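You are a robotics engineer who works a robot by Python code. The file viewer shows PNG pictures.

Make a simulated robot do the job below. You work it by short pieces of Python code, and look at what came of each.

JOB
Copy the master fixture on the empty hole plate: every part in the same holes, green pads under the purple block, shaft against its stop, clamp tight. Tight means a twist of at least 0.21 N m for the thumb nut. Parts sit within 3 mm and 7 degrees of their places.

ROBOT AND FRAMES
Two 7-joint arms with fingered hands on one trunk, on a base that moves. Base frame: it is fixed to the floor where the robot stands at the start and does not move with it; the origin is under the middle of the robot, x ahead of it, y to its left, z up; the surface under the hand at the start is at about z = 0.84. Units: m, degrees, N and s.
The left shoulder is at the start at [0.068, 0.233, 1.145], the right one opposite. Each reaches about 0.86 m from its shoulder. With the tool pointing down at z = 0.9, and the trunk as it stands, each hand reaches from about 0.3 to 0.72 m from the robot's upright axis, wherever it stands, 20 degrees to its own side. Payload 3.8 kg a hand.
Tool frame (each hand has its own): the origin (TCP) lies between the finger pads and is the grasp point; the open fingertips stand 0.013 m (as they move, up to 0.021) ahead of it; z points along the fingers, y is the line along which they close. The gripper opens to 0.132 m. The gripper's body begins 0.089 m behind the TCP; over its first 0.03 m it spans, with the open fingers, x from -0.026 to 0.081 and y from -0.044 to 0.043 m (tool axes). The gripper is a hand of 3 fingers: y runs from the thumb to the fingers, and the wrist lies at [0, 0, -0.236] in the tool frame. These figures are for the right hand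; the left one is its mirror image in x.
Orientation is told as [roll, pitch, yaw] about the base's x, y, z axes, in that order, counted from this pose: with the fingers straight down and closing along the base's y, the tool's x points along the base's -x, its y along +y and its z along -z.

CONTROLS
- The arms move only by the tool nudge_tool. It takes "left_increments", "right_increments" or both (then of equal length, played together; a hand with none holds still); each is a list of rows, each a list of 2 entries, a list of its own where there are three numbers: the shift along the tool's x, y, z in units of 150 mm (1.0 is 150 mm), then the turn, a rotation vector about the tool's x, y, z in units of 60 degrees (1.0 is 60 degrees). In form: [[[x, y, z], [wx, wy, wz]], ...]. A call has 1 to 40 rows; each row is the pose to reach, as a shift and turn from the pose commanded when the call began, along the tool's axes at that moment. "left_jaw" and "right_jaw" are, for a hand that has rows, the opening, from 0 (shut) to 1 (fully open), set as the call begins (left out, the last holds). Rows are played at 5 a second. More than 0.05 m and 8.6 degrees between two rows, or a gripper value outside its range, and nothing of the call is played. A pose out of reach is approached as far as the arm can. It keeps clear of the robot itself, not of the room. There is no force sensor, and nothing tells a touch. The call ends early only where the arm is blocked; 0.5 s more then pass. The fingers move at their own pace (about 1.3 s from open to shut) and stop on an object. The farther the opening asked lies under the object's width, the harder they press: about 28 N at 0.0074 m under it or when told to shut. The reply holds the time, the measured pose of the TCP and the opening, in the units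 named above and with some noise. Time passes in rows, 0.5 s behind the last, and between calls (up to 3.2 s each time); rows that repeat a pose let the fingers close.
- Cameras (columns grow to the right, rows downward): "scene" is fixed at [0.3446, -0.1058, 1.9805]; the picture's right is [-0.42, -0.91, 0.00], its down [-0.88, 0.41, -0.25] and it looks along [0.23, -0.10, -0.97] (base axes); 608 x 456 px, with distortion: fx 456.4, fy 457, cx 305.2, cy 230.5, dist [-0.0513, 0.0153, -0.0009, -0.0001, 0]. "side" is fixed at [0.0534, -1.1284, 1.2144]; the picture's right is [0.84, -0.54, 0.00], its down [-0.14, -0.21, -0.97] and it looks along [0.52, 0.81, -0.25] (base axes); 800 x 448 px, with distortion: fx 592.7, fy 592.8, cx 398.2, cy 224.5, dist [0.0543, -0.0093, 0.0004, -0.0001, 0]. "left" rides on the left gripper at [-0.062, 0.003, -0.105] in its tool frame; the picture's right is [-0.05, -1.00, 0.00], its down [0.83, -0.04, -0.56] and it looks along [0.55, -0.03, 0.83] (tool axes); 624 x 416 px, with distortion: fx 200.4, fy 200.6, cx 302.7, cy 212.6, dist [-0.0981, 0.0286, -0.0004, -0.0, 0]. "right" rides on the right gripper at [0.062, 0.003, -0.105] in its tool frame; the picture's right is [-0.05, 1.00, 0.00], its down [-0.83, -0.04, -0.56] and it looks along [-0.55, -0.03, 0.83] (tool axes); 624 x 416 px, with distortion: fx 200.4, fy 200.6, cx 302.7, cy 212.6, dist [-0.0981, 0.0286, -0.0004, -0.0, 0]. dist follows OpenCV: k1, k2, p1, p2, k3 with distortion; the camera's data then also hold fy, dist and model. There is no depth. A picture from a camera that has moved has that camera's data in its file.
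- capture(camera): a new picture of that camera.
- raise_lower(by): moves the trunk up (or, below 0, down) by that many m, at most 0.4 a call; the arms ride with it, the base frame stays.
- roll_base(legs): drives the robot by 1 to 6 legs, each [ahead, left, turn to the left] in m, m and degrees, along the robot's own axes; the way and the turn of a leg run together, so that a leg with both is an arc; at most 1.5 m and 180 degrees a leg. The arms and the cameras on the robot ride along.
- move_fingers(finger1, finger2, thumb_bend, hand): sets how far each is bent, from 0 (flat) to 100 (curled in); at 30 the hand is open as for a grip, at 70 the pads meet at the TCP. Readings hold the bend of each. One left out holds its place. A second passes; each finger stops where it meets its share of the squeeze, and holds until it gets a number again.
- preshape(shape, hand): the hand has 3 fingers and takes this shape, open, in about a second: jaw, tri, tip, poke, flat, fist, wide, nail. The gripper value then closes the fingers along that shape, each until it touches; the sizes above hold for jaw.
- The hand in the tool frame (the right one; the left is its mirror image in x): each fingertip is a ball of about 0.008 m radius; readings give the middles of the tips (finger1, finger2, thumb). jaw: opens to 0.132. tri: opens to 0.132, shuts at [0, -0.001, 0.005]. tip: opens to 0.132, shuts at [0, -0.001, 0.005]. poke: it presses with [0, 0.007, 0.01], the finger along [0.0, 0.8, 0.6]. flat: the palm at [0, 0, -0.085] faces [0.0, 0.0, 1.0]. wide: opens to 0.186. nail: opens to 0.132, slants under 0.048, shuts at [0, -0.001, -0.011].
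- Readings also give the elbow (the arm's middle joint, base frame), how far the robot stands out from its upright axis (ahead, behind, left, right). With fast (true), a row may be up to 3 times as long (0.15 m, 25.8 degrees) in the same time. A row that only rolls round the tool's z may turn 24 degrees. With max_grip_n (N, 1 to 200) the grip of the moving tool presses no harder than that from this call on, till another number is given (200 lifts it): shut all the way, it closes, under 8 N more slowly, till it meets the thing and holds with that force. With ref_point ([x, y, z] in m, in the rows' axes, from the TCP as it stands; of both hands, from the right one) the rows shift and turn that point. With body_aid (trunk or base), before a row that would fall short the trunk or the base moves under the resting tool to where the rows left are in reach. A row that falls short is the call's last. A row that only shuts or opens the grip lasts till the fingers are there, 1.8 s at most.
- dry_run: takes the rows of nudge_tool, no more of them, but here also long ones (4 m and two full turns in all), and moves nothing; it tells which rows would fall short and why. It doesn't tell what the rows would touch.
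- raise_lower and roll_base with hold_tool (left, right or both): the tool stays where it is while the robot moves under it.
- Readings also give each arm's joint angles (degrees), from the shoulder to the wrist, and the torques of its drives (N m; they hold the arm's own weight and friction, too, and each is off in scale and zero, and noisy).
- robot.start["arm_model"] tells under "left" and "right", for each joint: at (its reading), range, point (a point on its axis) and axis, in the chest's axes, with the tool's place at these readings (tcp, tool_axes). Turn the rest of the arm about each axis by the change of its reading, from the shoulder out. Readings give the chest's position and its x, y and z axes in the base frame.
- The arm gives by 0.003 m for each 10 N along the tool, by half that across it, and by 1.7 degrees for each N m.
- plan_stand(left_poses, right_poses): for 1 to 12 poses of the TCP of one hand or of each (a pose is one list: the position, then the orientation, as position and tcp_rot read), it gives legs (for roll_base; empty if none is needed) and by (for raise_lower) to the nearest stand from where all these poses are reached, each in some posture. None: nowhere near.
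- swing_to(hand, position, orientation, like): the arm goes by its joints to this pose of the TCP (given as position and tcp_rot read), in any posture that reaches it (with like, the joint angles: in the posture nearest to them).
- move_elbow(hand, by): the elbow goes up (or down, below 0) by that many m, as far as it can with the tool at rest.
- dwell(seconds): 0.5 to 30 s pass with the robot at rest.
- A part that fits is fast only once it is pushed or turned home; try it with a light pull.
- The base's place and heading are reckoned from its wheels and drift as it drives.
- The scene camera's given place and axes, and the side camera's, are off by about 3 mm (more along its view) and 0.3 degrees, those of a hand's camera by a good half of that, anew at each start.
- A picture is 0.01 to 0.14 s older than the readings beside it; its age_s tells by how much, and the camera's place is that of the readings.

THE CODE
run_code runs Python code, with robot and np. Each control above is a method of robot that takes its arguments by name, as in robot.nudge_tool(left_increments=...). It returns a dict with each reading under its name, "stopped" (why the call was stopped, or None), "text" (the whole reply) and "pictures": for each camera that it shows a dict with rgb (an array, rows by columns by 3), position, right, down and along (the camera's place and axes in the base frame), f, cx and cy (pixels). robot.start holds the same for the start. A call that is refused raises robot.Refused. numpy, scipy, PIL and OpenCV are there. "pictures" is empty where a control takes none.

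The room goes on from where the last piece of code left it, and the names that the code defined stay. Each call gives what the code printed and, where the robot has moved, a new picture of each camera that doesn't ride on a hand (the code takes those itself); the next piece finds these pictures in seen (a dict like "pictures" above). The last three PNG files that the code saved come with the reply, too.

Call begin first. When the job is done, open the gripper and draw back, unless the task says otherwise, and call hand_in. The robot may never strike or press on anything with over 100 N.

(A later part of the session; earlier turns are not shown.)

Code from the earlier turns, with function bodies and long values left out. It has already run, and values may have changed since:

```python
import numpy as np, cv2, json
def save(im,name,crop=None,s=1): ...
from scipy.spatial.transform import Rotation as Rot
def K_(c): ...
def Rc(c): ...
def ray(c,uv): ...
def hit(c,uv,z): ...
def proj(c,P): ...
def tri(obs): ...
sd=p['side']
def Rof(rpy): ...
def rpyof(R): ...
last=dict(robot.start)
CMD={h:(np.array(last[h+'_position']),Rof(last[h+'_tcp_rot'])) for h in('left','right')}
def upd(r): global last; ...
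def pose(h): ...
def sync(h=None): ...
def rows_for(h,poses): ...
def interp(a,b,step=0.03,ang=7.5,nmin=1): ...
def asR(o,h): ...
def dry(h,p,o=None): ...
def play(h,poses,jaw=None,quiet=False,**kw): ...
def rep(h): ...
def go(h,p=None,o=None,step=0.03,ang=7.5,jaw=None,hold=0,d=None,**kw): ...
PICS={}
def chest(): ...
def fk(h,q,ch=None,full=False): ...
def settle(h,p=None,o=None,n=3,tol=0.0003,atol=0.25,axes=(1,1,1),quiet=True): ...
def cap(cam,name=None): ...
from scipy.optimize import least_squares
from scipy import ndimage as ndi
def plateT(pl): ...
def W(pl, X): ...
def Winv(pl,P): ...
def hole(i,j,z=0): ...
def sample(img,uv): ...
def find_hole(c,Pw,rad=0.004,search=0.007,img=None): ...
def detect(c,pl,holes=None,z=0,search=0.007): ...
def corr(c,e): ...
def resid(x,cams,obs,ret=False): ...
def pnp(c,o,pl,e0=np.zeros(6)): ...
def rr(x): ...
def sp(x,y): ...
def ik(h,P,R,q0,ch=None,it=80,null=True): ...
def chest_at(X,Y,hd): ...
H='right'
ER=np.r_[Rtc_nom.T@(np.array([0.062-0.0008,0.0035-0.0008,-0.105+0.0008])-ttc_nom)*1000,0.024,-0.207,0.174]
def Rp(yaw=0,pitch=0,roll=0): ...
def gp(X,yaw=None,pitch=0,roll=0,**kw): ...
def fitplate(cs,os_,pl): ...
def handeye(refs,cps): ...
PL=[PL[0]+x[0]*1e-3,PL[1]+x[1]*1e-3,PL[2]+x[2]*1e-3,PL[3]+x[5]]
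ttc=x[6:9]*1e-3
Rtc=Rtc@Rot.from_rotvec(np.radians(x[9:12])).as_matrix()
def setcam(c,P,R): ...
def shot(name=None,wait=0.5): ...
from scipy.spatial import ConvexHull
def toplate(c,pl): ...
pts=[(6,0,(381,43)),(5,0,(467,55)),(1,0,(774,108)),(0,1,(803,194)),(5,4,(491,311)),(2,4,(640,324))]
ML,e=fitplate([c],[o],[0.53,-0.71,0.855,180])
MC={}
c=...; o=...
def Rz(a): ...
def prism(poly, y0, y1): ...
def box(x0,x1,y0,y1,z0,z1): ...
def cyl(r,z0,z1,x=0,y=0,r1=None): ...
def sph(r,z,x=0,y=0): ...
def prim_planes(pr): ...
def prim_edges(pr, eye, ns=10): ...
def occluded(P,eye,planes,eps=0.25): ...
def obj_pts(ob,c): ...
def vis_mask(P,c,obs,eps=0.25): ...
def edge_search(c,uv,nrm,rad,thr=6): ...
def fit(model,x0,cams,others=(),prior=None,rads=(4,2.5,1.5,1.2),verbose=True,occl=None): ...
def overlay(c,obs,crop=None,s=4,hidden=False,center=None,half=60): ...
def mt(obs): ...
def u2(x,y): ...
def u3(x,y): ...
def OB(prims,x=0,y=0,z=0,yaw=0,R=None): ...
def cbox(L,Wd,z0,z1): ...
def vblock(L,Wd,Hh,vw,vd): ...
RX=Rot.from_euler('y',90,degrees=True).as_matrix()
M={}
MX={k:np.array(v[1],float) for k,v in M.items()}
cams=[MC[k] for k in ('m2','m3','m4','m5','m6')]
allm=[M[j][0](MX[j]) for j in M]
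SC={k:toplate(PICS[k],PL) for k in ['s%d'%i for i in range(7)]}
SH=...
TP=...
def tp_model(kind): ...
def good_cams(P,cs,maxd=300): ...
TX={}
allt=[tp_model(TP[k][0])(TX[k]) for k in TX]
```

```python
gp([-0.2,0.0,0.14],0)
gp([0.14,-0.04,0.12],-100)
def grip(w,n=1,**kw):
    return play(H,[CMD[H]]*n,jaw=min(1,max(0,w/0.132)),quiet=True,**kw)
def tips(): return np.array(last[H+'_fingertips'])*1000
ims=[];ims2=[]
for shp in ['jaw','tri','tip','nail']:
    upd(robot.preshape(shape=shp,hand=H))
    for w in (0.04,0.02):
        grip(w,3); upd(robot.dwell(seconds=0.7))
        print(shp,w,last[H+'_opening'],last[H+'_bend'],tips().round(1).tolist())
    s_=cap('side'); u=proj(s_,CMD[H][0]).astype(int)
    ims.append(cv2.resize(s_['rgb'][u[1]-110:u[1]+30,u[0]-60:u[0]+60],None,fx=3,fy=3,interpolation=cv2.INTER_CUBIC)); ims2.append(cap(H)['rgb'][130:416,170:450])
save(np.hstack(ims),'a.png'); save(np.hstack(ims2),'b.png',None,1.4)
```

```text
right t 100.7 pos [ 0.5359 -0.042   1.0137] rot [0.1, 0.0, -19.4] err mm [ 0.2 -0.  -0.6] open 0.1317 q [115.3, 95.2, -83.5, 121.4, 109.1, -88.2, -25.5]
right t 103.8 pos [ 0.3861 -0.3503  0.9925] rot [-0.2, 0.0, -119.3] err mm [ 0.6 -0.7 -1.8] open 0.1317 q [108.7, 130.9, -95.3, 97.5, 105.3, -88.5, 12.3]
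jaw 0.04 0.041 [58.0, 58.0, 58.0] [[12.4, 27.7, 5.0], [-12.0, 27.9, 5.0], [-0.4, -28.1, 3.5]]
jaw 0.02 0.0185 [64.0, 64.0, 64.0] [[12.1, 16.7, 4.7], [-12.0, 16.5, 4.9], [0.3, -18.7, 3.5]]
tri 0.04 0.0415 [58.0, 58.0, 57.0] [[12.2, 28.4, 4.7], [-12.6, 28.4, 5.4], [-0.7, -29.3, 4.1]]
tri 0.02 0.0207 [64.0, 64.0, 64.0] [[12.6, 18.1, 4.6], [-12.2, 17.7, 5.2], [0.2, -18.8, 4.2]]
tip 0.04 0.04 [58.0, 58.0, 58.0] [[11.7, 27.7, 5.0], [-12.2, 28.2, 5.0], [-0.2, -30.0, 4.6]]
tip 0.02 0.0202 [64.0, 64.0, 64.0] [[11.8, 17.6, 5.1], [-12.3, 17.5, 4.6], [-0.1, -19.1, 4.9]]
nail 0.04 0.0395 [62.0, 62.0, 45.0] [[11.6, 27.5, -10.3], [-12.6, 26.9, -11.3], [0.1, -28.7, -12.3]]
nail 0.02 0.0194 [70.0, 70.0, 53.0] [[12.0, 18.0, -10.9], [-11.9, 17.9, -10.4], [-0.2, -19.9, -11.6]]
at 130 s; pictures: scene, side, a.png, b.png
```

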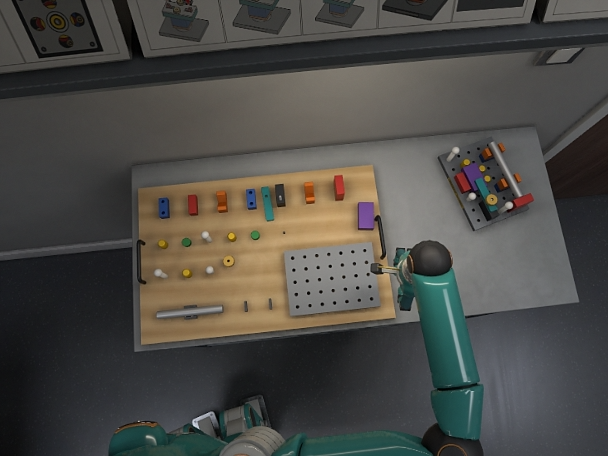

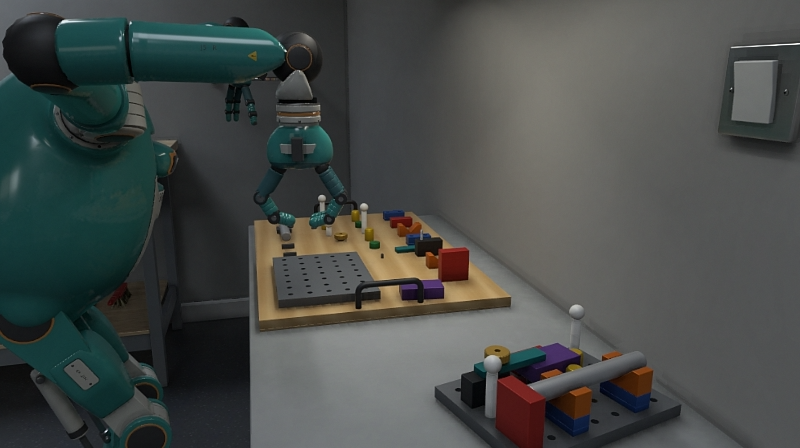

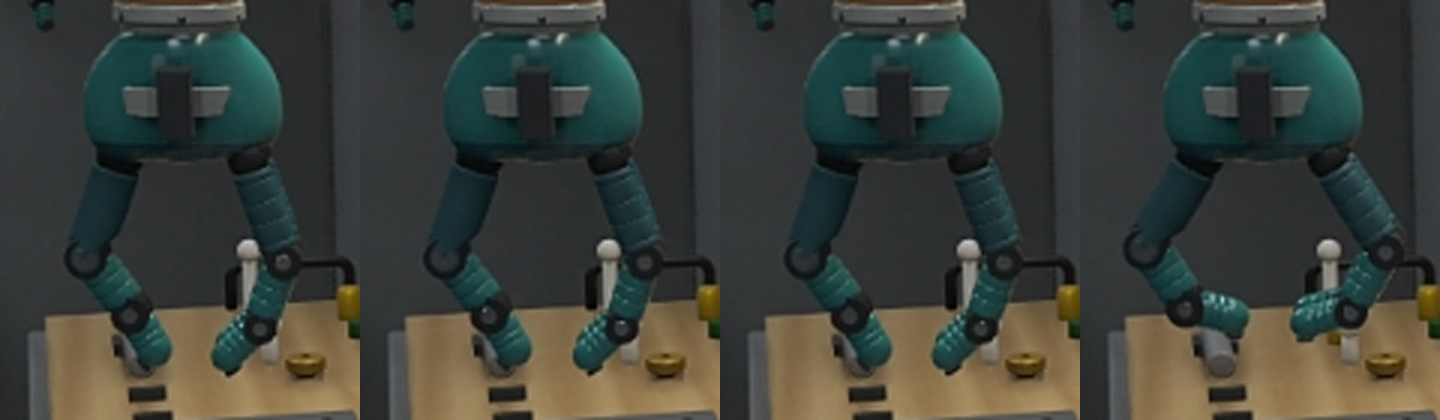

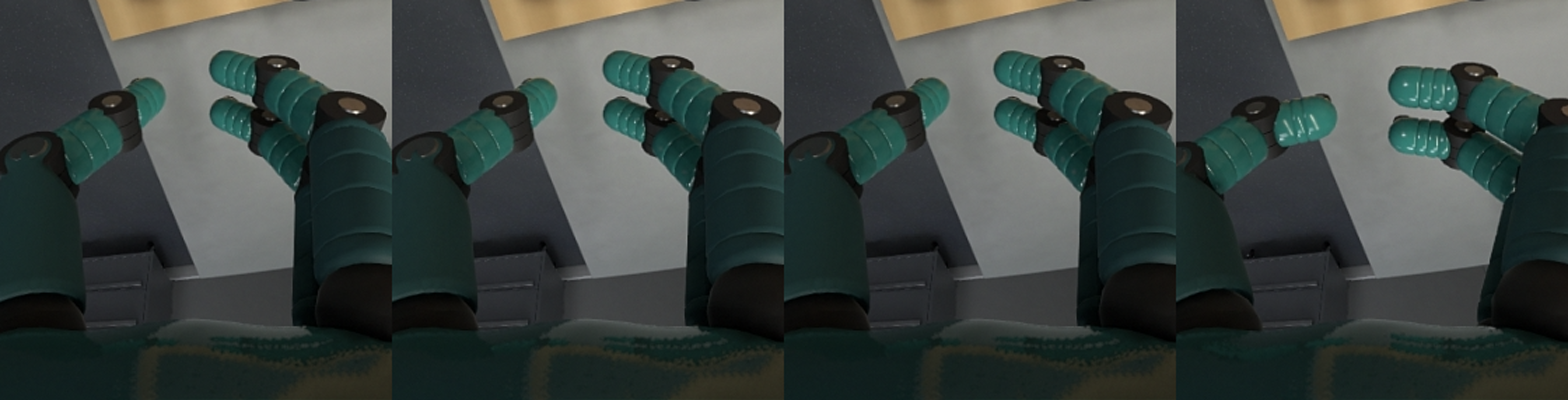

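```python
upd(robot.preshape(shape='jaw',hand=H))
def hand_spheres(w,wt=None):
    out=[]
    for sx,sg,ww in ((12,1,w),(-12,1,w),(0,-1,w if wt is None else wt)):
        tip=np.array([ww/2+8+(0.5 if sg<0 else -0.3),4.5]); base=np.array([35,-92.]); d=tip-base; L=np.linalg.norm(d); a=(54**2-56**2+L*L)/(2*L); hh=np.sqrt(max(54**2-a*a,0))
        k2=base+d/L*a+np.array([d[1],-d[0]])/L*hh
        for s in np.linspace(0,1,15):
            q=tip+(k2-tip)*s; out.append([sx,sg*q[0],q[1],8+min(s*56/18,1)*2])
        for s in np.linspace(0.1,1,8):
            q=k2+(base-k2)*s; out.append([sx,sg*q[0],q[1],11])
    out.append([66,3,-108,22])
    return np.array(out)
def prim_dist(P,pr):
    k,v=pr
    if k=='sph': return np.linalg.norm(P-v[:3],axis=1)-v[3]
    if k=='cyl':
        a=np.hypot(P[:,0]-v[0],P[:,1]-v[1])-max(v[4],v[5]); b=np.maximum(v[2]-P[:,2],P[:,2]-v[3])
        return np.hypot(np.maximum(a,0),np.maximum(b,0))+np.minimum(np.maximum(a,b),0)
    lo,hi=v.min(0),v.max(0); d=np.maximum(lo-P,P-hi); return np.linalg.norm(np.maximum(d,0),axis=1)+np.minimum(d.max(1),0)
def Rloc(yaw,pitch=0,roll=0): return plateT(PL)[1].T@Rp(yaw,pitch,roll)
WORLD={k:tp_model(TP[k][0])([TX[k][0],TX[k][1],-16,TX[k][3]]) for k in TX}
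WORLD['shaft']=OB([cyl(10,-80,80)],-350,-48,-6,R=RX)
WORLD['handleR']=OB([box(130,142,15,125,-16,20)]); WORLD['handleL']=OB([box(-462,-450,15,125,-16,20)]); WORLD['peg']=OB([cyl(3,0,10)],-104,129,-16)
WORLD['plate']=OB([box(-110,110,-80,80,-16,0)]); WORLD['tray']=OB([box(-480,150,-110,280,-32,-16)])
def clear(X,yaw,w,skip=(),pitch=0,roll=0,n=3,wt=None):
    S=hand_spheres(w,wt); P=S[:,:3]@Rloc(yaw,pitch,roll).T+np.array(X,float); res=[]
    for k,(prims,t,R) in WORLD.items():
        if k in skip: continue
        res.append((round(float(min(np.min(prim_dist((P-t)@R,p_)-S[:,3]) for p_ in prims)),1),k))
    return sorted(res)[:n]
def gm(X,yaw=None,**kw): return gp(np.array(X,float)*1e-3,yaw,**kw)
def here(): return Winv(PL,CMD[H][0])*1000
def pshot(name=None,wait=0.5): 
    c=toplate(shot(None,wait),PL)
    c['tp']=(here(),plateT(PL)[1].T@CMD[H][1])
    if name: PICS[name]=c
    return c
def hand_occl(w):
    def f(c):
        S=hand_spheres(w)[:-1:2]; t,R=c['tp']
        return [([('sph',np.array([a,b,d,r+1.5])) for a,b,d,r in S],t,R)]
    return f
print(clear([-177.5,127.2,-16+9.5+4.5],-90,36,skip=['g2']))
gm([0,60,110],-90); gm([-177.5,127.2,110],-90,jaw=0.04/0.132)
gm([-177.5,127.2,25],-90,step=0.02,hold=1)
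c=pshot('g2a')
SH['green']=[cyl(10,0,11.2),cyl(10,11.2,12,r1=9.2)]
x=fit(lambda x:OB([cyl(x[2],0,x[3])],x[0],x[1],-16),[-177.5,129,10,12],[c],rads=(3,2,1.2))
save(np.hstack([overlay(c,[OB([cyl(x[2],0,x[3])],x[0],x[1],-16)],center=[x[0],x[1],-10],half=50,s=6),overlay(c,[],center=[x[0],x[1],-10],half=50,s=6)]),'a.png')
```

```text
[(1.5, 'tray'), (11.8, 'strap'), (23.1, 'blueR')]
right t 132.2 pos [ 0.5276 -0.2499  0.984 ] rot [-0.3, -0.2, -109.4] err mm [ 1.4  0.7 -0.3] open 0.1318 q [107.4, 109.4, -90.0, 98.9, 105.8, -85.9, 25.3]
right t 134.1 pos [ 0.648  -0.105   0.9838] rot [-0.2, -0.1, -109.4] err mm [-0.3  0.3 -0.5] open 0.0441 q [113.7, 83.5, -90.3, 92.1, 106.1, -85.9, 45.4]
right t 135.5 pos [ 0.6479 -0.1046  0.8996] rot [-0.2, -0.1, -109.3] err mm [-0.4  0.7  0.3] open 0.0406 q [104.1, 80.9, -92.8, 93.3, 101.8, -74.9, 46.4]
[-178.96  130.     10.18   13.62] n 62 mad 0.20 inl 0.73
at 136 s; pictures: scene, side, a.png
```

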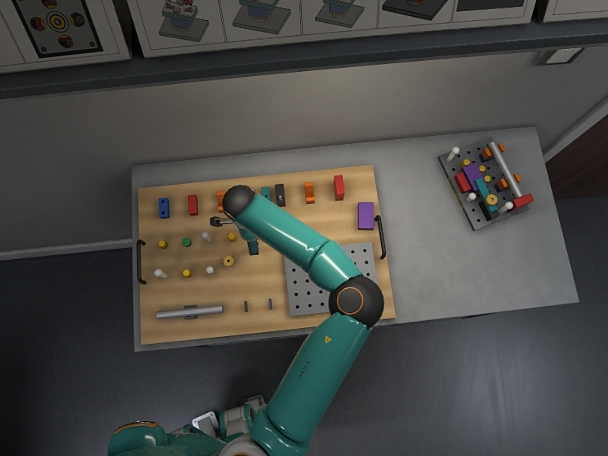

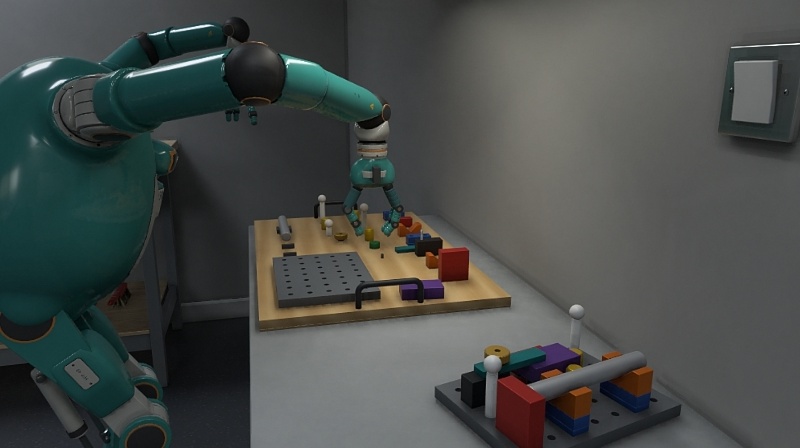

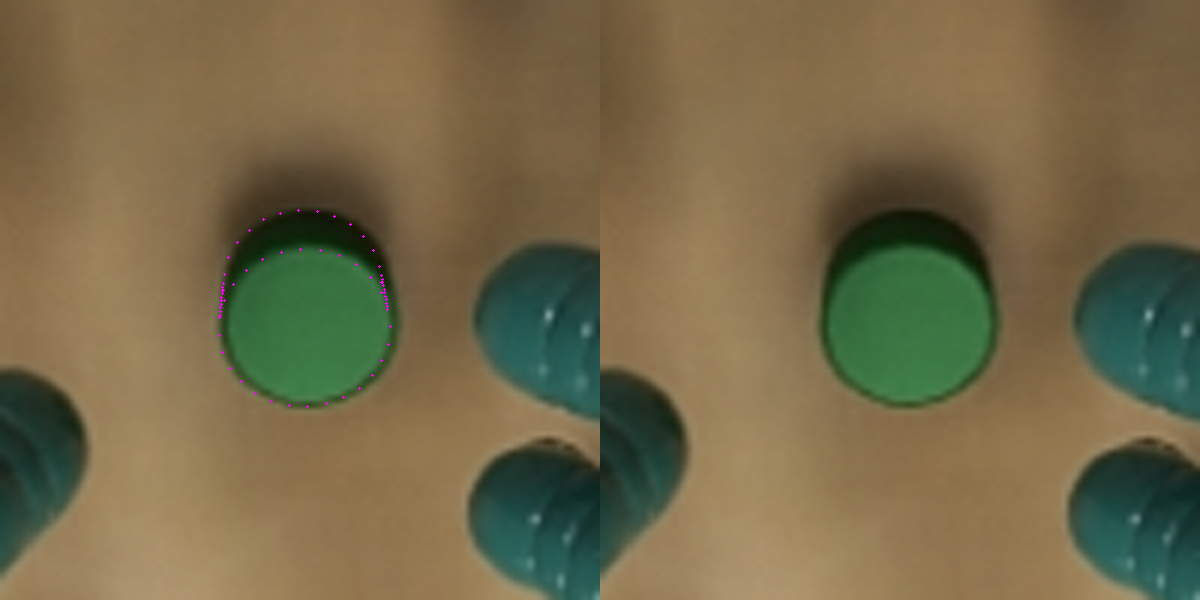

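```python
gm([-177.5,129,30],0,hold=1); c2=pshot('g2b')
gm([-177.5,129,30],80,hold=1); c3=pshot('g2c')
gm([-177.5,127.2,25],-90,hold=1); c4=pshot('g2d')
mg=lambda x:OB([cyl(x[2],0,x[3])],x[0],x[1],x[4])
x=fit(mg,[-178,129.5,10.3,12,-16],[c,c2,c3,c4],rads=(2,1.2,1.0))
for cc in (c,c2,c3,c4): fit(lambda y:mg([y[0],y[1],x[2],x[3],x[4]]),x[:2],[cc],rads=(2,1.2,1.0))
save(np.hstack([overlay(cc,[mg(x)],center=[x[0],x[1],-10],half=30,s=7) for cc in (c,c2,c3)]),'a.png')
```

```text
right t 138.9 pos [ 0.6502 -0.1055  0.9033] rot [0.1, 0.1, -19.0] err mm [ 0.2  0.4 -1. ] open 0.0406 q [101.9, 81.1, -88.2, 93.1, 100.7, -77.2, -43.7]
right t 141.9 pos [ 0.6516 -0.1071  0.9048] rot [0.1, -0.1, 60.8] err mm [ 1.6 -1.2  0.5] open 0.0406 q [98.4, 80.7, -84.2, 92.6, 99.6, -78.6, -123.5]
right t 147.4 pos [ 0.6494 -0.1053  0.8984] rot [0.0, -0.1, -109.3] err mm [ 1.1  0.  -0.9] open 0.0406 q [107.7, 81.9, -95.2, 94.2, 102.8, -74.7, 46.5]
[-177.82  130.05   10.74   11.88  -15.78] n 244 mad 0.25 inl 0.77
[-178.48  130.63] n 63 mad 0.23 inl 0.86
[-177.7   129.98] n 60 mad 0.13 inl 0.97
[-177.97  129.88] n 63 mad 0.14 inl 0.95
[-177.82  130.29] n 63 mad 0.22 inl 0.90
at 148 s; pictures: scene, side, a.png
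```

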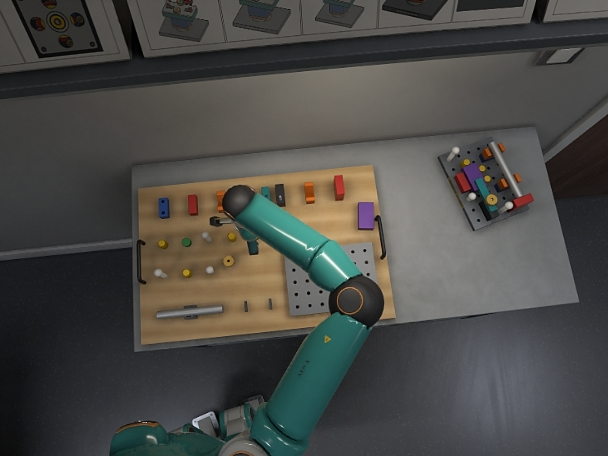

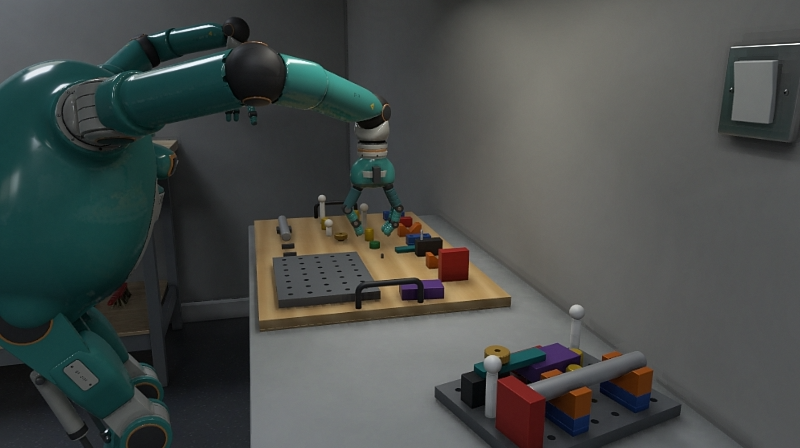

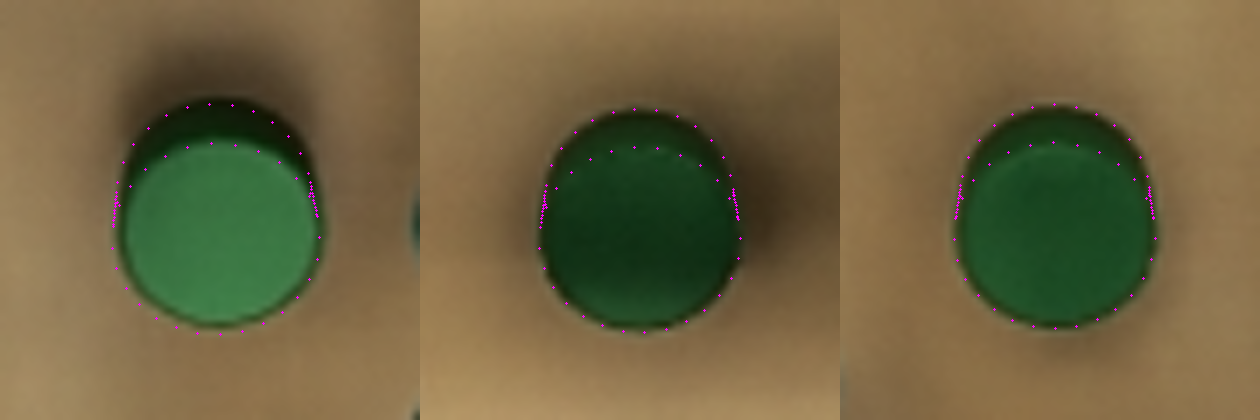

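```python
SH['green']=[cyl(10.8,0,12)]
def inhand(c):
    # camera in the tool frame, with z flipped up: frame G = (−x, y, −z) of tool
    c2=dict(c); F=np.diag([-1.,1,-1]); c2['position']=F@ttc; c2['right'],c2['down'],c2['along']=(F@Rtc).T; c2['tp']=(np.zeros(3),F); return c2
def Rt_(a,b,yaw=0): return Rot.from_euler('xy',[a,b],degrees=True).as_matrix()@Rz(yaw)
def ih_model(kind,piv=0):
    # x,y,z of the part origin, tilt a,b about the pivot height, yaw
    def m(x):
        R=Rt_(x[3],x[4],x[5]); return (SH[kind],np.array(x[:3])+np.array([0,0,piv])-R@np.array([0,0,piv]),R)
    return m
gm([-177.8,128.4,10],-90,step=0.008,jaw=0.034/0.132)
gm([-177.8,128.4,-2.3],-90,step=0.004,hold=1)
ca=pshot('g2e'); 
xa=fit(lambda x:OB(SH['green'],x[0],x[1],-13.6),[0,1.6],[inhand(ca)],rads=(2,1.2,1),occl=hand_occl(34))
grip(0,2,max_grip_n=20); cb=pshot('g2f'); print(last[H+'_opening'],last[H+'_bend'],tips())
xb=fit(lambda x:OB(SH['green'],x[0],x[1],-13.6),[0,1.6],[inhand(cb)],rads=(2,1.2,1),occl=hand_occl(18))
save(np.hstack([overlay(inhand(cc),[OB(SH['green'],xx[0],xx[1],-13.6)],center=[0,0,-5],half=45,s=6) for cc,xx in ((ca,xa),(cb,xb))]),'a.png')
```

```text
right t 148.7 pos [ 0.6504 -0.1052  0.8839] rot [0.0, -0.1, -109.2] err mm [ 0.8  0.2 -0.4] open 0.0312 q [106.1, 81.2, -95.3, 93.8, 102.0, -73.1, 46.5]
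right t 149.9 pos [ 0.6495 -0.1064  0.872 ] rot [0.1, -0.1, -109.2] err mm [-0.1 -1.  -0. ] open 0.0352 q [104.8, 80.7, -95.5, 93.7, 101.3, -71.7, 46.6]
[-0.68  1.99] n 63 mad 0.15 inl 0.83
0.0139 [67.0, 66.0, 66.0] [[ 11.7  13.2   5.3]
 [-12.   13.6   4.7]
 [  0.3 -14.3   3. ]]
[0.48 1.46] n 38 mad 0.30 inl 0.82
at 153 s; pictures: scene, side, a.png
```

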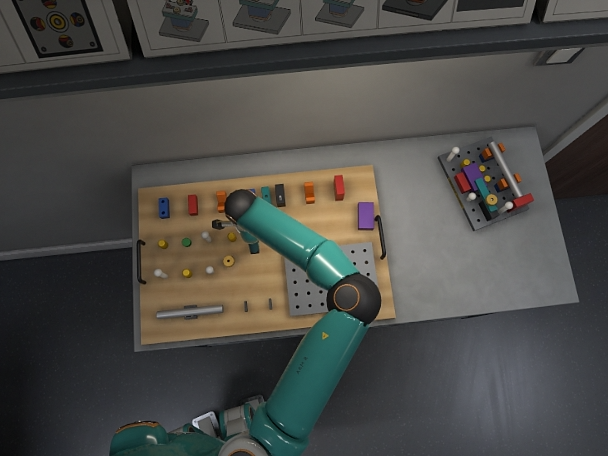

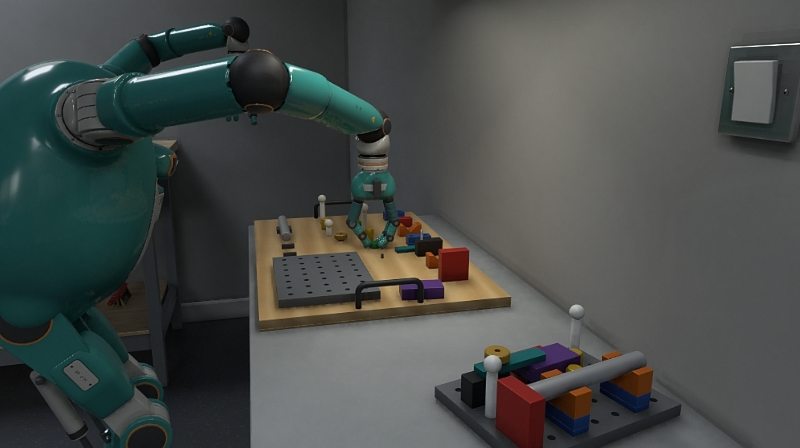

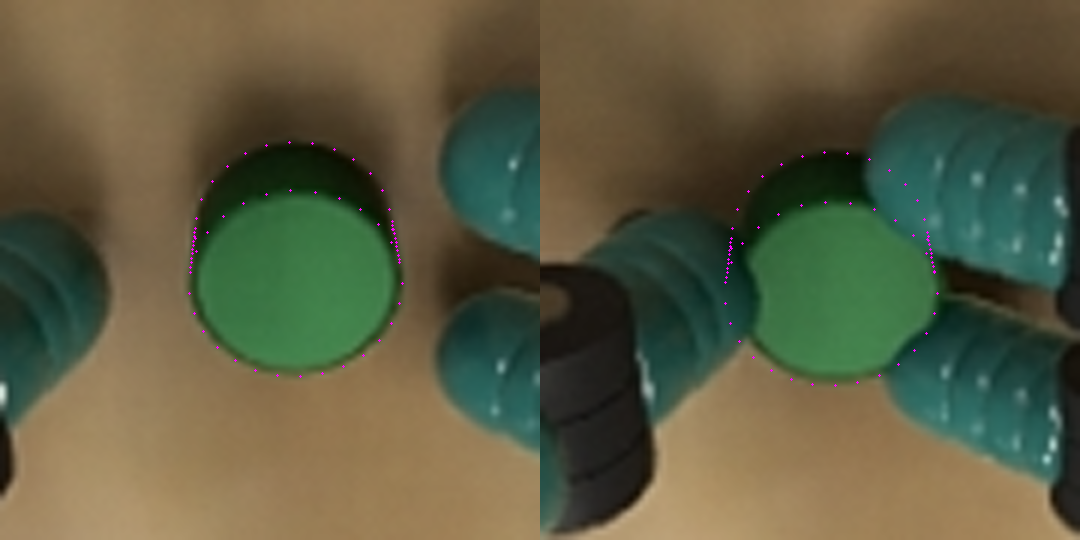

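```python
go(H,d=[0,0,0.016],step=0.002); 
go(H,d=[0,0,0.024],step=0.008,hold=1); cc=pshot('g2g'); print(last[H+'_opening'],last[H+'_bend'],tips())
xc=fit(ih_model('green',10),[0.5,1.5,-13.6,0,0,0],[inhand(cc)],rads=(2,1.2,1),occl=hand_occl(18),prior=[3,3,1,5,5,1])
s_=cap('side'); u=proj(s_,CMD[H][0]).astype(int)
save(np.hstack([overlay(inhand(cc),[ih_model('green',10)(xc)],center=[0,0,-15],half=45,s=6),cv2.resize(s_['rgb'][u[1]-25:u[1]+35,u[0]-30:u[0]+30],None,fx=9,fy=9,interpolation=cv2.INTER_CUBIC)]),'a.png')
```

```text
right t 154.5 pos [ 0.6499 -0.1051  0.887 ] rot [-0.1, 0.0, -109.1] err mm [ 0.3  0.3 -1. ] open 0.014 q [106.0, 81.4, -94.6, 93.8, 102.0, -73.7, 46.4]
right t 155.5 pos [ 0.6501 -0.1051  0.9112] rot [-0.1, 0.1, -109.2] err mm [ 0.5  0.3 -0.8] open 0.014 q [107.7, 81.8, -94.2, 93.4, 103.2, -76.2, 45.9]
0.014 [67.0, 66.0, 66.0] [[ 11.7  13.2   5.3]
 [-12.   13.6   4.7]
 [  0.3 -14.3   3. ]]
[  0.91   2.53 -14.48  -2.61   2.32  -0.  ] n 35 mad 0.07 inl 0.97
at 156 s; pictures: scene, side, a.png
```

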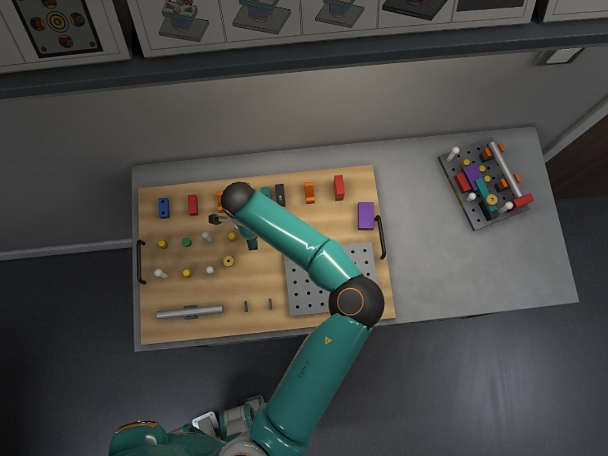

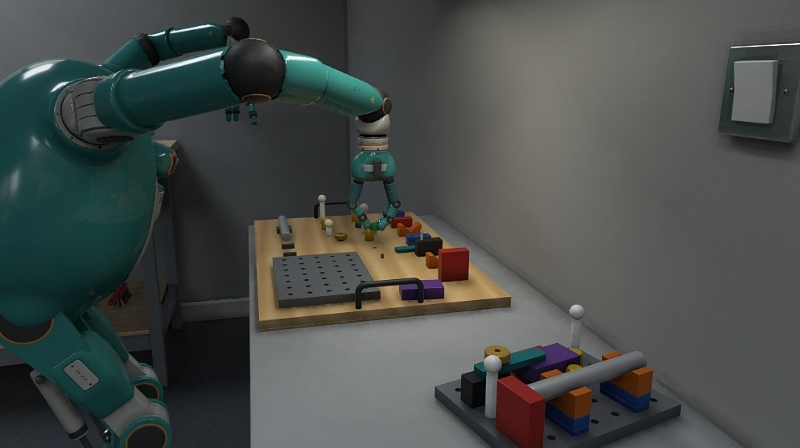

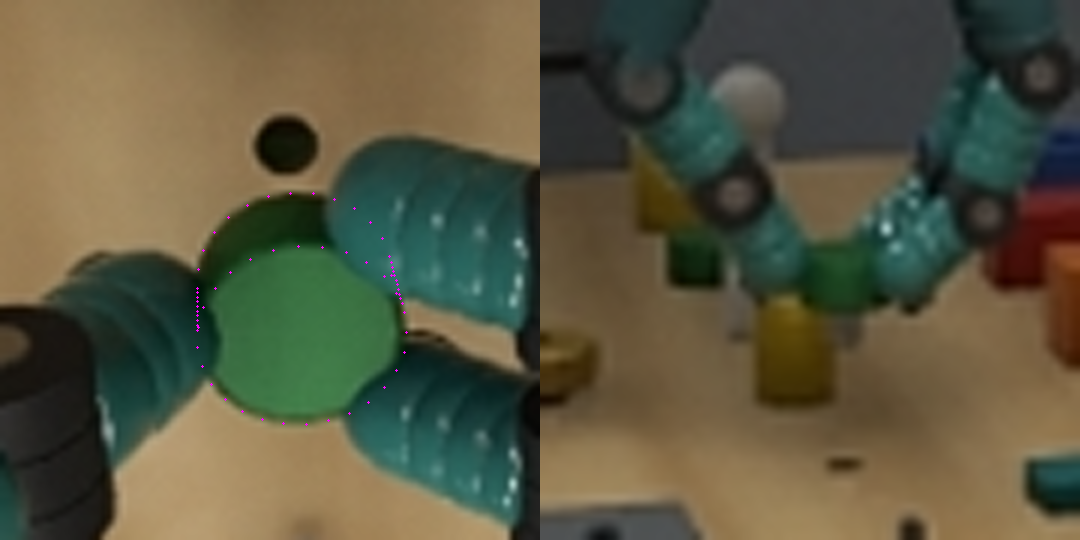

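```python
gm([-177,128,70],-90); gm([60,-30,80],-90); gm([260,-60,60],-90,hold=1)
cd=pshot('g2h')
def sidecrop(P=None,half=30,s=9,dz=10,c=None):
    s_=c or cap('side'); u=proj(s_,CMD[H][0] if P is None else W(PL,np.array(P)*1e-3)).astype(int)
    return cv2.resize(s_['rgb'][u[1]-half+dz:u[1]+half+dz,u[0]-half:u[0]+half],None,fx=s,fy=s,interpolation=cv2.INTER_CUBIC)
a1=sidecrop(); print(np.linalg.norm(sd['position']-CMD[H][0])/592.7*1000)
gm([260,-60,60],0,hold=1); ce=pshot('g2i'); a2=sidecrop()
for cc in (cd,ce):
    xc=fit(ih_model('green',10),[0.5,1.5,-13.6,0,0,0],[inhand(cc)],rads=(2,1.2,1),occl=hand_occl(18),prior=[3,3,1,5,5,1])
save(np.hstack([a1,a2,overlay(inhand(ce),[ih_model('green',10)(xc)],center=[0,0,-15],half=45,s=6)]),'a.png')
```

```text
right t 156.8 pos [ 0.6509 -0.1061  0.9444] rot [0.0, 0.2, -109.2] err mm [ 2.  -0.1  0.1] open 0.0139 q [110.3, 82.9, -92.2, 93.1, 104.5, -80.6, 45.5]
right t 159.3 pos [ 0.4227 -0.2775  0.954 ] rot [0.0, 0.1, -109.0] err mm [ 1.3 -0.1 -0.3] open 0.0137 q [106.2, 127.5, -96.6, 111.3, 104.1, -80.2, 17.7]
right t 161.2 pos [ 0.3292 -0.4575  0.9338] rot [-0.1, 0.1, -109.0] err mm [ 2.3 -1.3 -0.5] open 0.0136 q [106.4, 127.3, -111.4, 74.6, 111.4, -77.1, -22.1]
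1.31241048088101
right t 164.7 pos [ 0.3288 -0.4577  0.934 ] rot [0.0, 0.0, -19.3] err mm [ 1.9 -1.5 -0.3] open 0.0136 q [110.5, 128.0, -113.1, 74.7, 109.2, -78.4, -111.4]
[  1.15   2.54 -14.65  -2.29   1.05   0.  ] n 41 mad 0.15 inl 0.88
[  1.13   2.51 -14.53  -1.87   1.65   0.  ] n 36 mad 0.07 inl 0.97
at 165 s; pictures: scene, side, a.png
```

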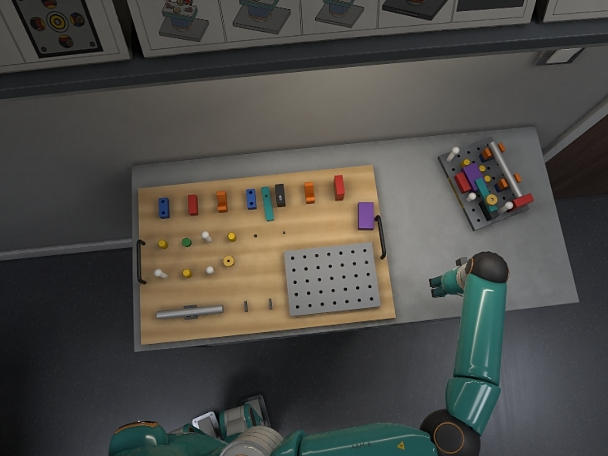

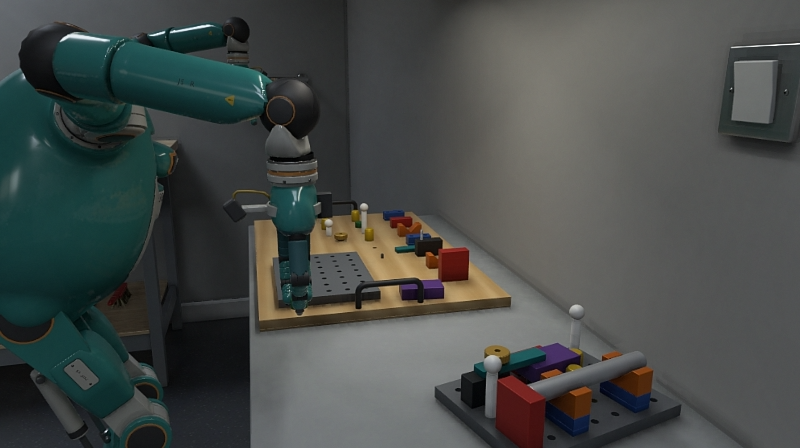

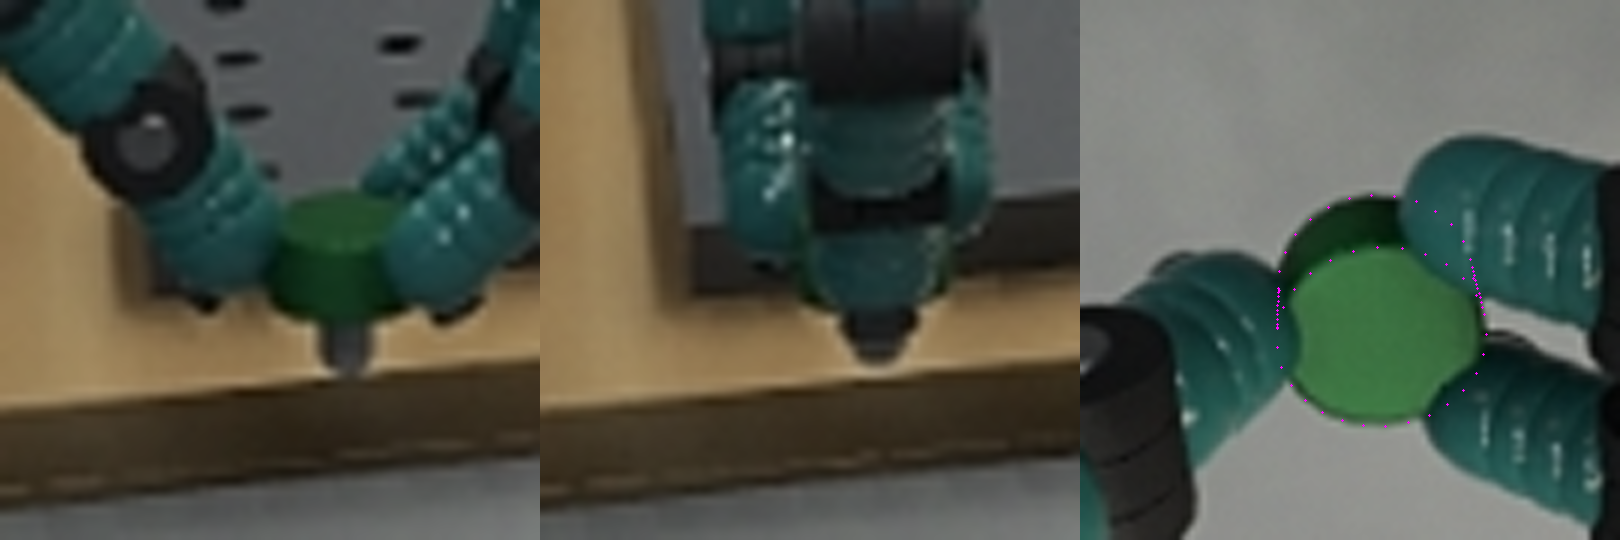

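```python
F=np.diag([-1.,1,-1]); PL0=[0,0,0,0]
USED=set()
def locate(c,verbose=True):
    # c: plate-frame camera. returns corrected camera with true tool pose
    o=detect(c,PL0,holes=[(i,j) for i in range(7) for j in range(5) if (i,j) not in USED],search=0.005)
    if len(o)<3:
        print('few holes',len(o)); return c
    X=np.array([hole(i,j) for i,j,_,_ in o]); U=np.array([a[2] for a in o])
    s=least_squares(lambda e:np.r_[(proj(corr(c,e),X)-U).ravel(),e[3:]*0.4,e[:3]*0.02],np.zeros(6),loss='cauchy',f_scale=0.15)
    c2=corr(c,s.x); R=Rc(c2)@Rtc.T; P=(c2['position']-R@ttc)*1000; c2['tp']=(P,R); c2['tpc']=c['tp']
    if verbose: print('locate n',len(o),'mad %.2f'%np.median(np.abs(s.fun[:-6])),'true',P.round(2),'true-cmd',(P-c['tp'][0]).round(2),np.degrees(Rot.from_matrix(R@c['tp'][1].T).as_rotvec()).round(2))
    return c2
def gloc(P,R,**kw):
    return go(H,W(PL,np.array(P)*1e-3),plateT(PL)[1]@R,**kw)
def cmdloc(): return here(),plateT(PL)[1].T@CMD[H][1]
def tool_for(ob_h,pos,yaw):
    # ob_h: part in G frame; want part origin at pos with yaw -> tool pose
    _,t,R=ob_h; Rg=Rz(yaw)@R.T; return np.array(pos,float)-Rg@t,Rg@F
def part_at(ob_h,tp):
    prims,t,R=ob_h; P,Rt=tp; Rg=Rt@F; return (prims,P+Rg@t,Rg@R)
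def desc(ob): return ob[1].round(2),Rot.from_matrix(ob[2]).as_euler('xyz',degrees=True).round(1)
def align(P,R,n=2,tol=0.2):
    for i in range(n+1):
        c=locate(pshot()); Pt,Rt=c['tp']; e=P-Pt; ev=Rot.from_matrix(R@Rt.T).as_rotvec()
        if i==n or (np.linalg.norm(e[:2])<tol and abs(e[2])<0.6 and np.degrees(np.linalg.norm(ev))<0.35): break
        Pc,Rc_=cmdloc(); gloc(Pc+e,Rot.from_rotvec(ev).as_matrix()@Rc_,quiet=True)
    return c
xh=np.array([1.0,2.5,-14.4,-1.8,1.3,0]); obh=ih_model('green',10)(xh)
P,R=tool_for(obh,[-30,-30,16],0)
gm([100,-30,70],-90); gloc(P+[0,0,35],R); gloc(P,R,step=0.01,hold=1)
c=align(P,R)
fit(ih_model('green',10),xh,[inhand(c)],rads=(2,1.2,1),occl=hand_occl(18),prior=[3,3,1,5,5,1])
save(np.hstack([overlay(c,[part_at(obh,c['tp'])],center=[-30,-30,10],half=45,s=6),sidecrop()]),'a.png')
```

```text
right t 168.0 pos [ 0.4094 -0.3156  0.9433] rot [0.0, 0.0, -109.0] err mm [ 1.2 -0.4 -1. ] open 0.0136 q [106.7, 128.2, -100.5, 105.1, 104.0, -78.7, 10.0]
right t 169.6 pos [ 0.4499 -0.19    0.9392] rot [1.9, -1.1, -109.1] err mm [ 0.8  0.6 -0.4] open 0.0136 q [108.8, 121.9, -97.2, 125.5, 98.8, -77.0, 38.3]
right t 170.7 pos [ 0.4498 -0.1892  0.903 ] rot [1.8, -1.3, -109.1] err mm [ 0.7  1.4 -1.6] open 0.0137 q [104.9, 120.0, -100.6, 125.7, 95.4, -70.4, 39.4]
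locate n 22 mad 0.04 true [-31.2  -33.07  30.28] true-cmd [-0.1  -0.43 -0.01] [-0.16  0.12  0.21]
locate n 22 mad 0.02 true [-31.06 -32.06  30.27] true-cmd [-0.06  0.14 -0.03] [-0.3   0.27 -0.09]
locate n 22 mad 0.03 true [-30.99 -32.66  30.14] true-cmd [ 0.05  0.12 -0.19] [-0.17  0.03 -0.04]
[  1.19   2.49 -14.51  -1.93   1.54   0.  ] n 37 mad 0.17 inl 0.92
at 173 s; pictures: scene, side, a.png
```

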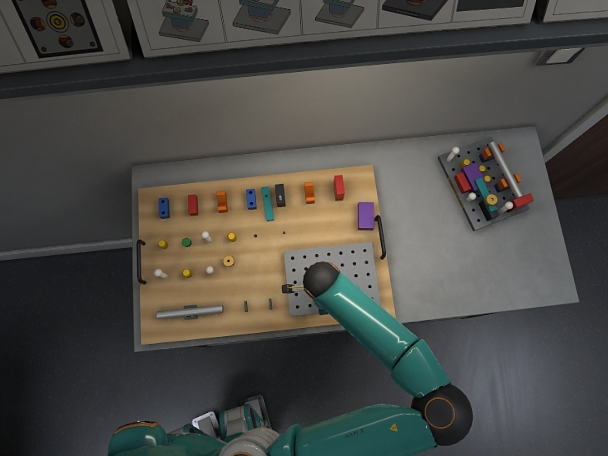

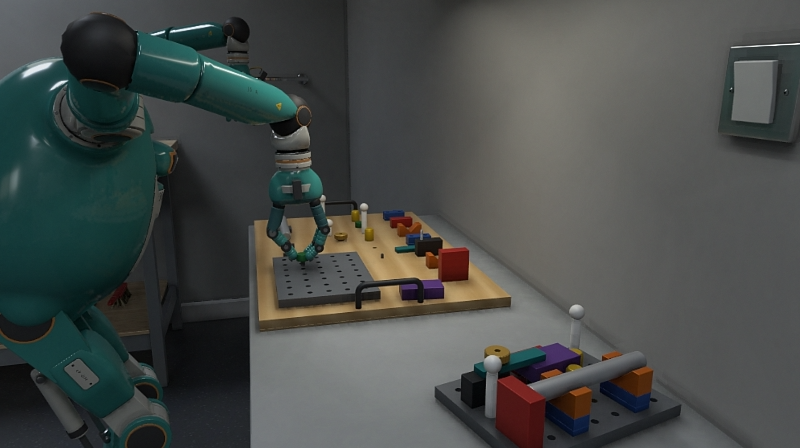

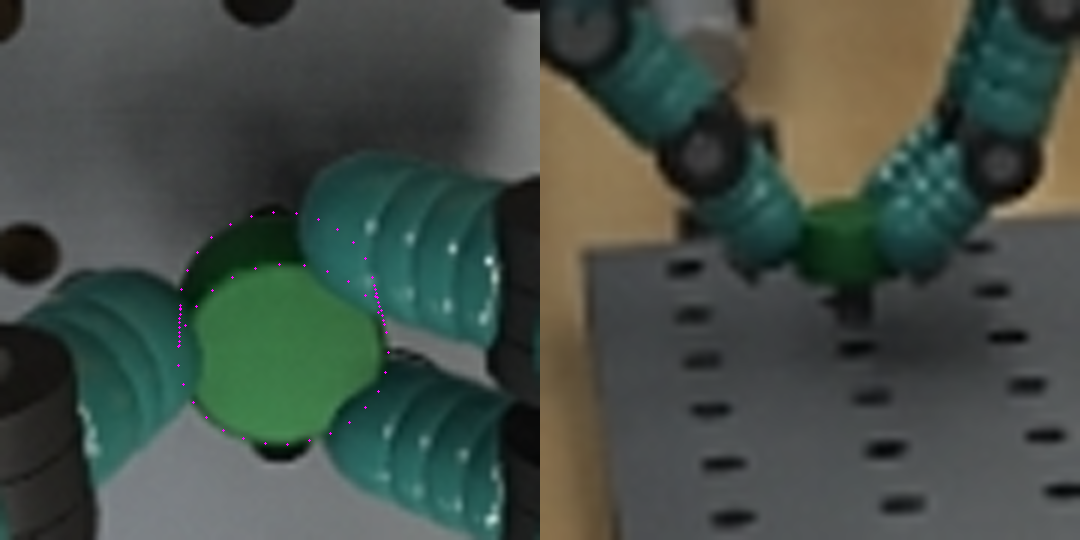

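```python
def status(kind,piv,xh,w,prior=[3,3,1.5,5,5,1]):
    c=locate(pshot(wait=0)); x=fit(ih_model(kind,piv),xh,[inhand(c)],rads=(2,1.2,1),occl=hand_occl(w),prior=prior)
    print('   part',desc(part_at(ih_model(kind,piv)(x),c['tp'])),'open',last[H+'_opening'],'tq',last[H+'_joint torques'][:4]); return c,x
for dz in (4,2,2,2):
    go(H,d=[0,0,-dz*1e-3],step=0.001,hold=2,quiet=True); c,x=status('green',10,xh,18)
    if c['tp'][0][2]-c['tpc'][0][2]>1.0 or x[2]-xh[2]>1.2: break
save(np.hstack([overlay(c,[part_at(obh,c['tp'])],center=[-30,-30,10],half=45,s=6),sidecrop()]),'a.png')
```

```text
locate n 22 mad 0.03 true [-31.35 -32.39  26.33] true-cmd [-0.3   0.39  0.  ] [-0.17  0.05 -0.02]
[  1.16   2.49 -14.29  -2.49   0.73  -0.  ] n 36 mad 0.12 inl 0.92
   part (array([-29.94, -29.86,  12.16]), array([-0.6, -0.8,  0. ])) open 0.0137 tq [4.71, 2.1, 5.94, -1.27]
locate n 23 mad 0.04 true [-31.26 -32.47  24.13] true-cmd [-0.21  0.31 -0.2 ] [-0.15  0.03 -0.02]
[  1.31   2.48 -14.56  -3.69   0.3    0.01] n 39 mad 0.17 inl 0.90
   part (array([-29.62, -30.14,   9.7 ]), array([-1.7, -1.2,  0. ])) open 0.0137 tq [4.74, 2.11, 6.14, -1.25]
locate n 23 mad 0.02 true [-31.27 -32.53  22.05] true-cmd [-0.23  0.25 -0.28] [-0.16  0.04 -0.02]
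[  0.86   2.6  -13.64  -1.94   0.68   0.  ] n 37 mad 0.13 inl 0.95
   part (array([-30.16, -29.8 ,   8.52]), array([ 0. , -0.8,  0. ])) open 0.0137 tq [4.65, 2.27, 6.01, -1.2]
locate n 23 mad 0.03 true [-31.29 -32.53  20.37] true-cmd [-0.25  0.25  0.04] [-0.14  0.04 -0.02]
[  2.81   1.85 -17.16  -1.45  -0.09   0.01] n 43 mad 0.17 inl 0.91
   part (array([-28.01, -30.35,   3.36]), array([ 0.5, -1.6,  0. ])) open 0.0137 tq [4.87, 2.32, 5.97, -1.2]
at 177 s; pictures: scene, side, a.png
```

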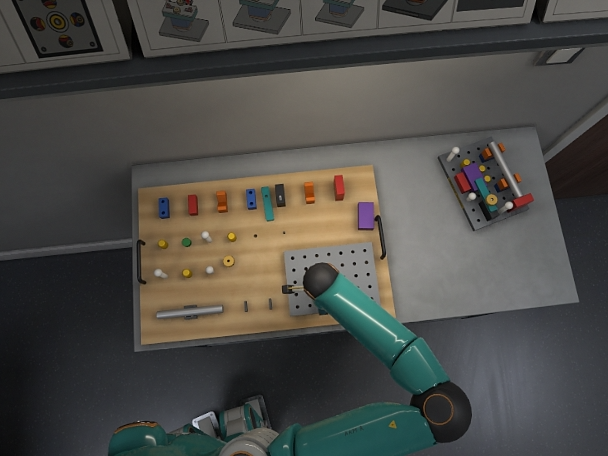

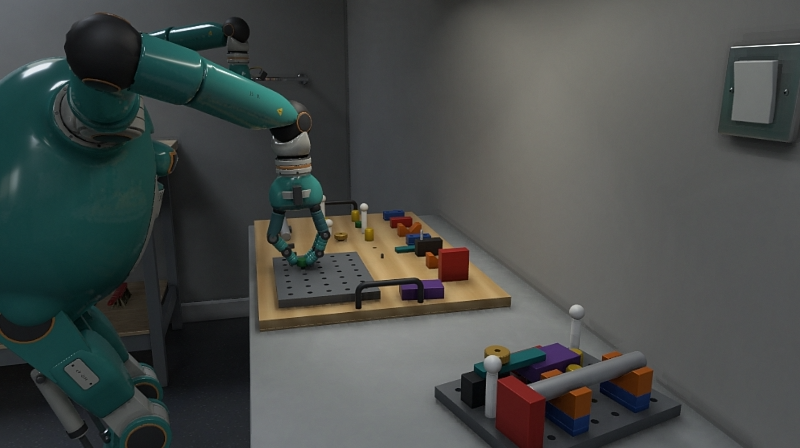

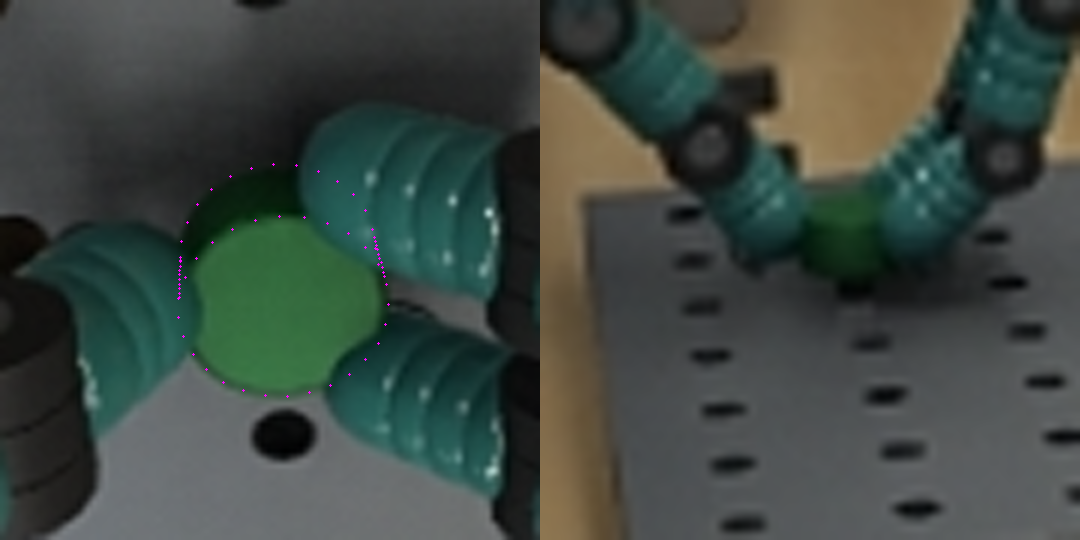

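```python
for dz in (3,2,1,1):
    go(H,d=[0,0,-dz*1e-3],step=0.001,hold=2,quiet=True); c,x=status('green',10,xh,18,prior=[3,3,0.3,3,3,1])
    if c['tp'][0][2]-c['tpc'][0][2]>1.5: break
save(np.hstack([overlay(c,[OB(SH['green'],-30,-30,0)],center=[-30,-30,10],half=45,s=6),sidecrop()]),'a.png')
```

```text
locate n 23 mad 0.03 true [-31.38 -32.42  17.31] true-cmd [-0.33  0.36 -0.02] [-0.13  0.04 -0.03]
[  2.22   2.07 -16.2   -3.52  -0.27   0.  ] n 40 mad 0.18 inl 0.93
   part (array([-28.68, -30.42,   1.25]), array([-1.6, -1.8,  0. ])) open 0.0137 tq [4.83, 2.4, 6.13, -1.21]
locate n 23 mad 0.04 true [-31.41 -32.39  15.67] true-cmd [-0.36  0.39  0.34] [-0.14  0.04 -0.03]
[  1.32   2.05 -14.6    1.27   0.27   0.  ] n 44 mad 0.17 inl 0.84
   part (array([-29.75, -29.63,   1.2 ]), array([ 3.2, -1.3,  0. ])) open 0.0137 tq [4.79, 2.51, 6.09, -1.46]
locate n 23 mad 0.04 true [-31.15 -32.46  14.54] true-cmd [-0.11  0.32  0.21] [-0.13  0.08  0.  ]
[  2.36   2.11 -16.54  -3.29   0.18  -0.02] n 44 mad 0.17 inl 0.86
   part (array([-28.39, -30.35,  -1.85]), array([-1.3, -1.3,  0. ])) open 0.0137 tq [4.35, 3.41, 5.51, -1.8]
locate n 23 mad 0.03 true [-31.1  -32.49  14.43] true-cmd [-0.06  0.29  1.1 ] [-0.15  0.07 -0.05]
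[  1.84   2.23 -15.44  -1.58   0.96  -0.05] n 45 mad 0.18 inl 0.82
   part (array([-29.03, -30.01,  -0.88]), array([ 0.4, -0.5, -0. ])) open 0.0137 tq [4.17, 2.12, 5.19, -1.31]
at 181 s; pictures: scene, side, a.png
```

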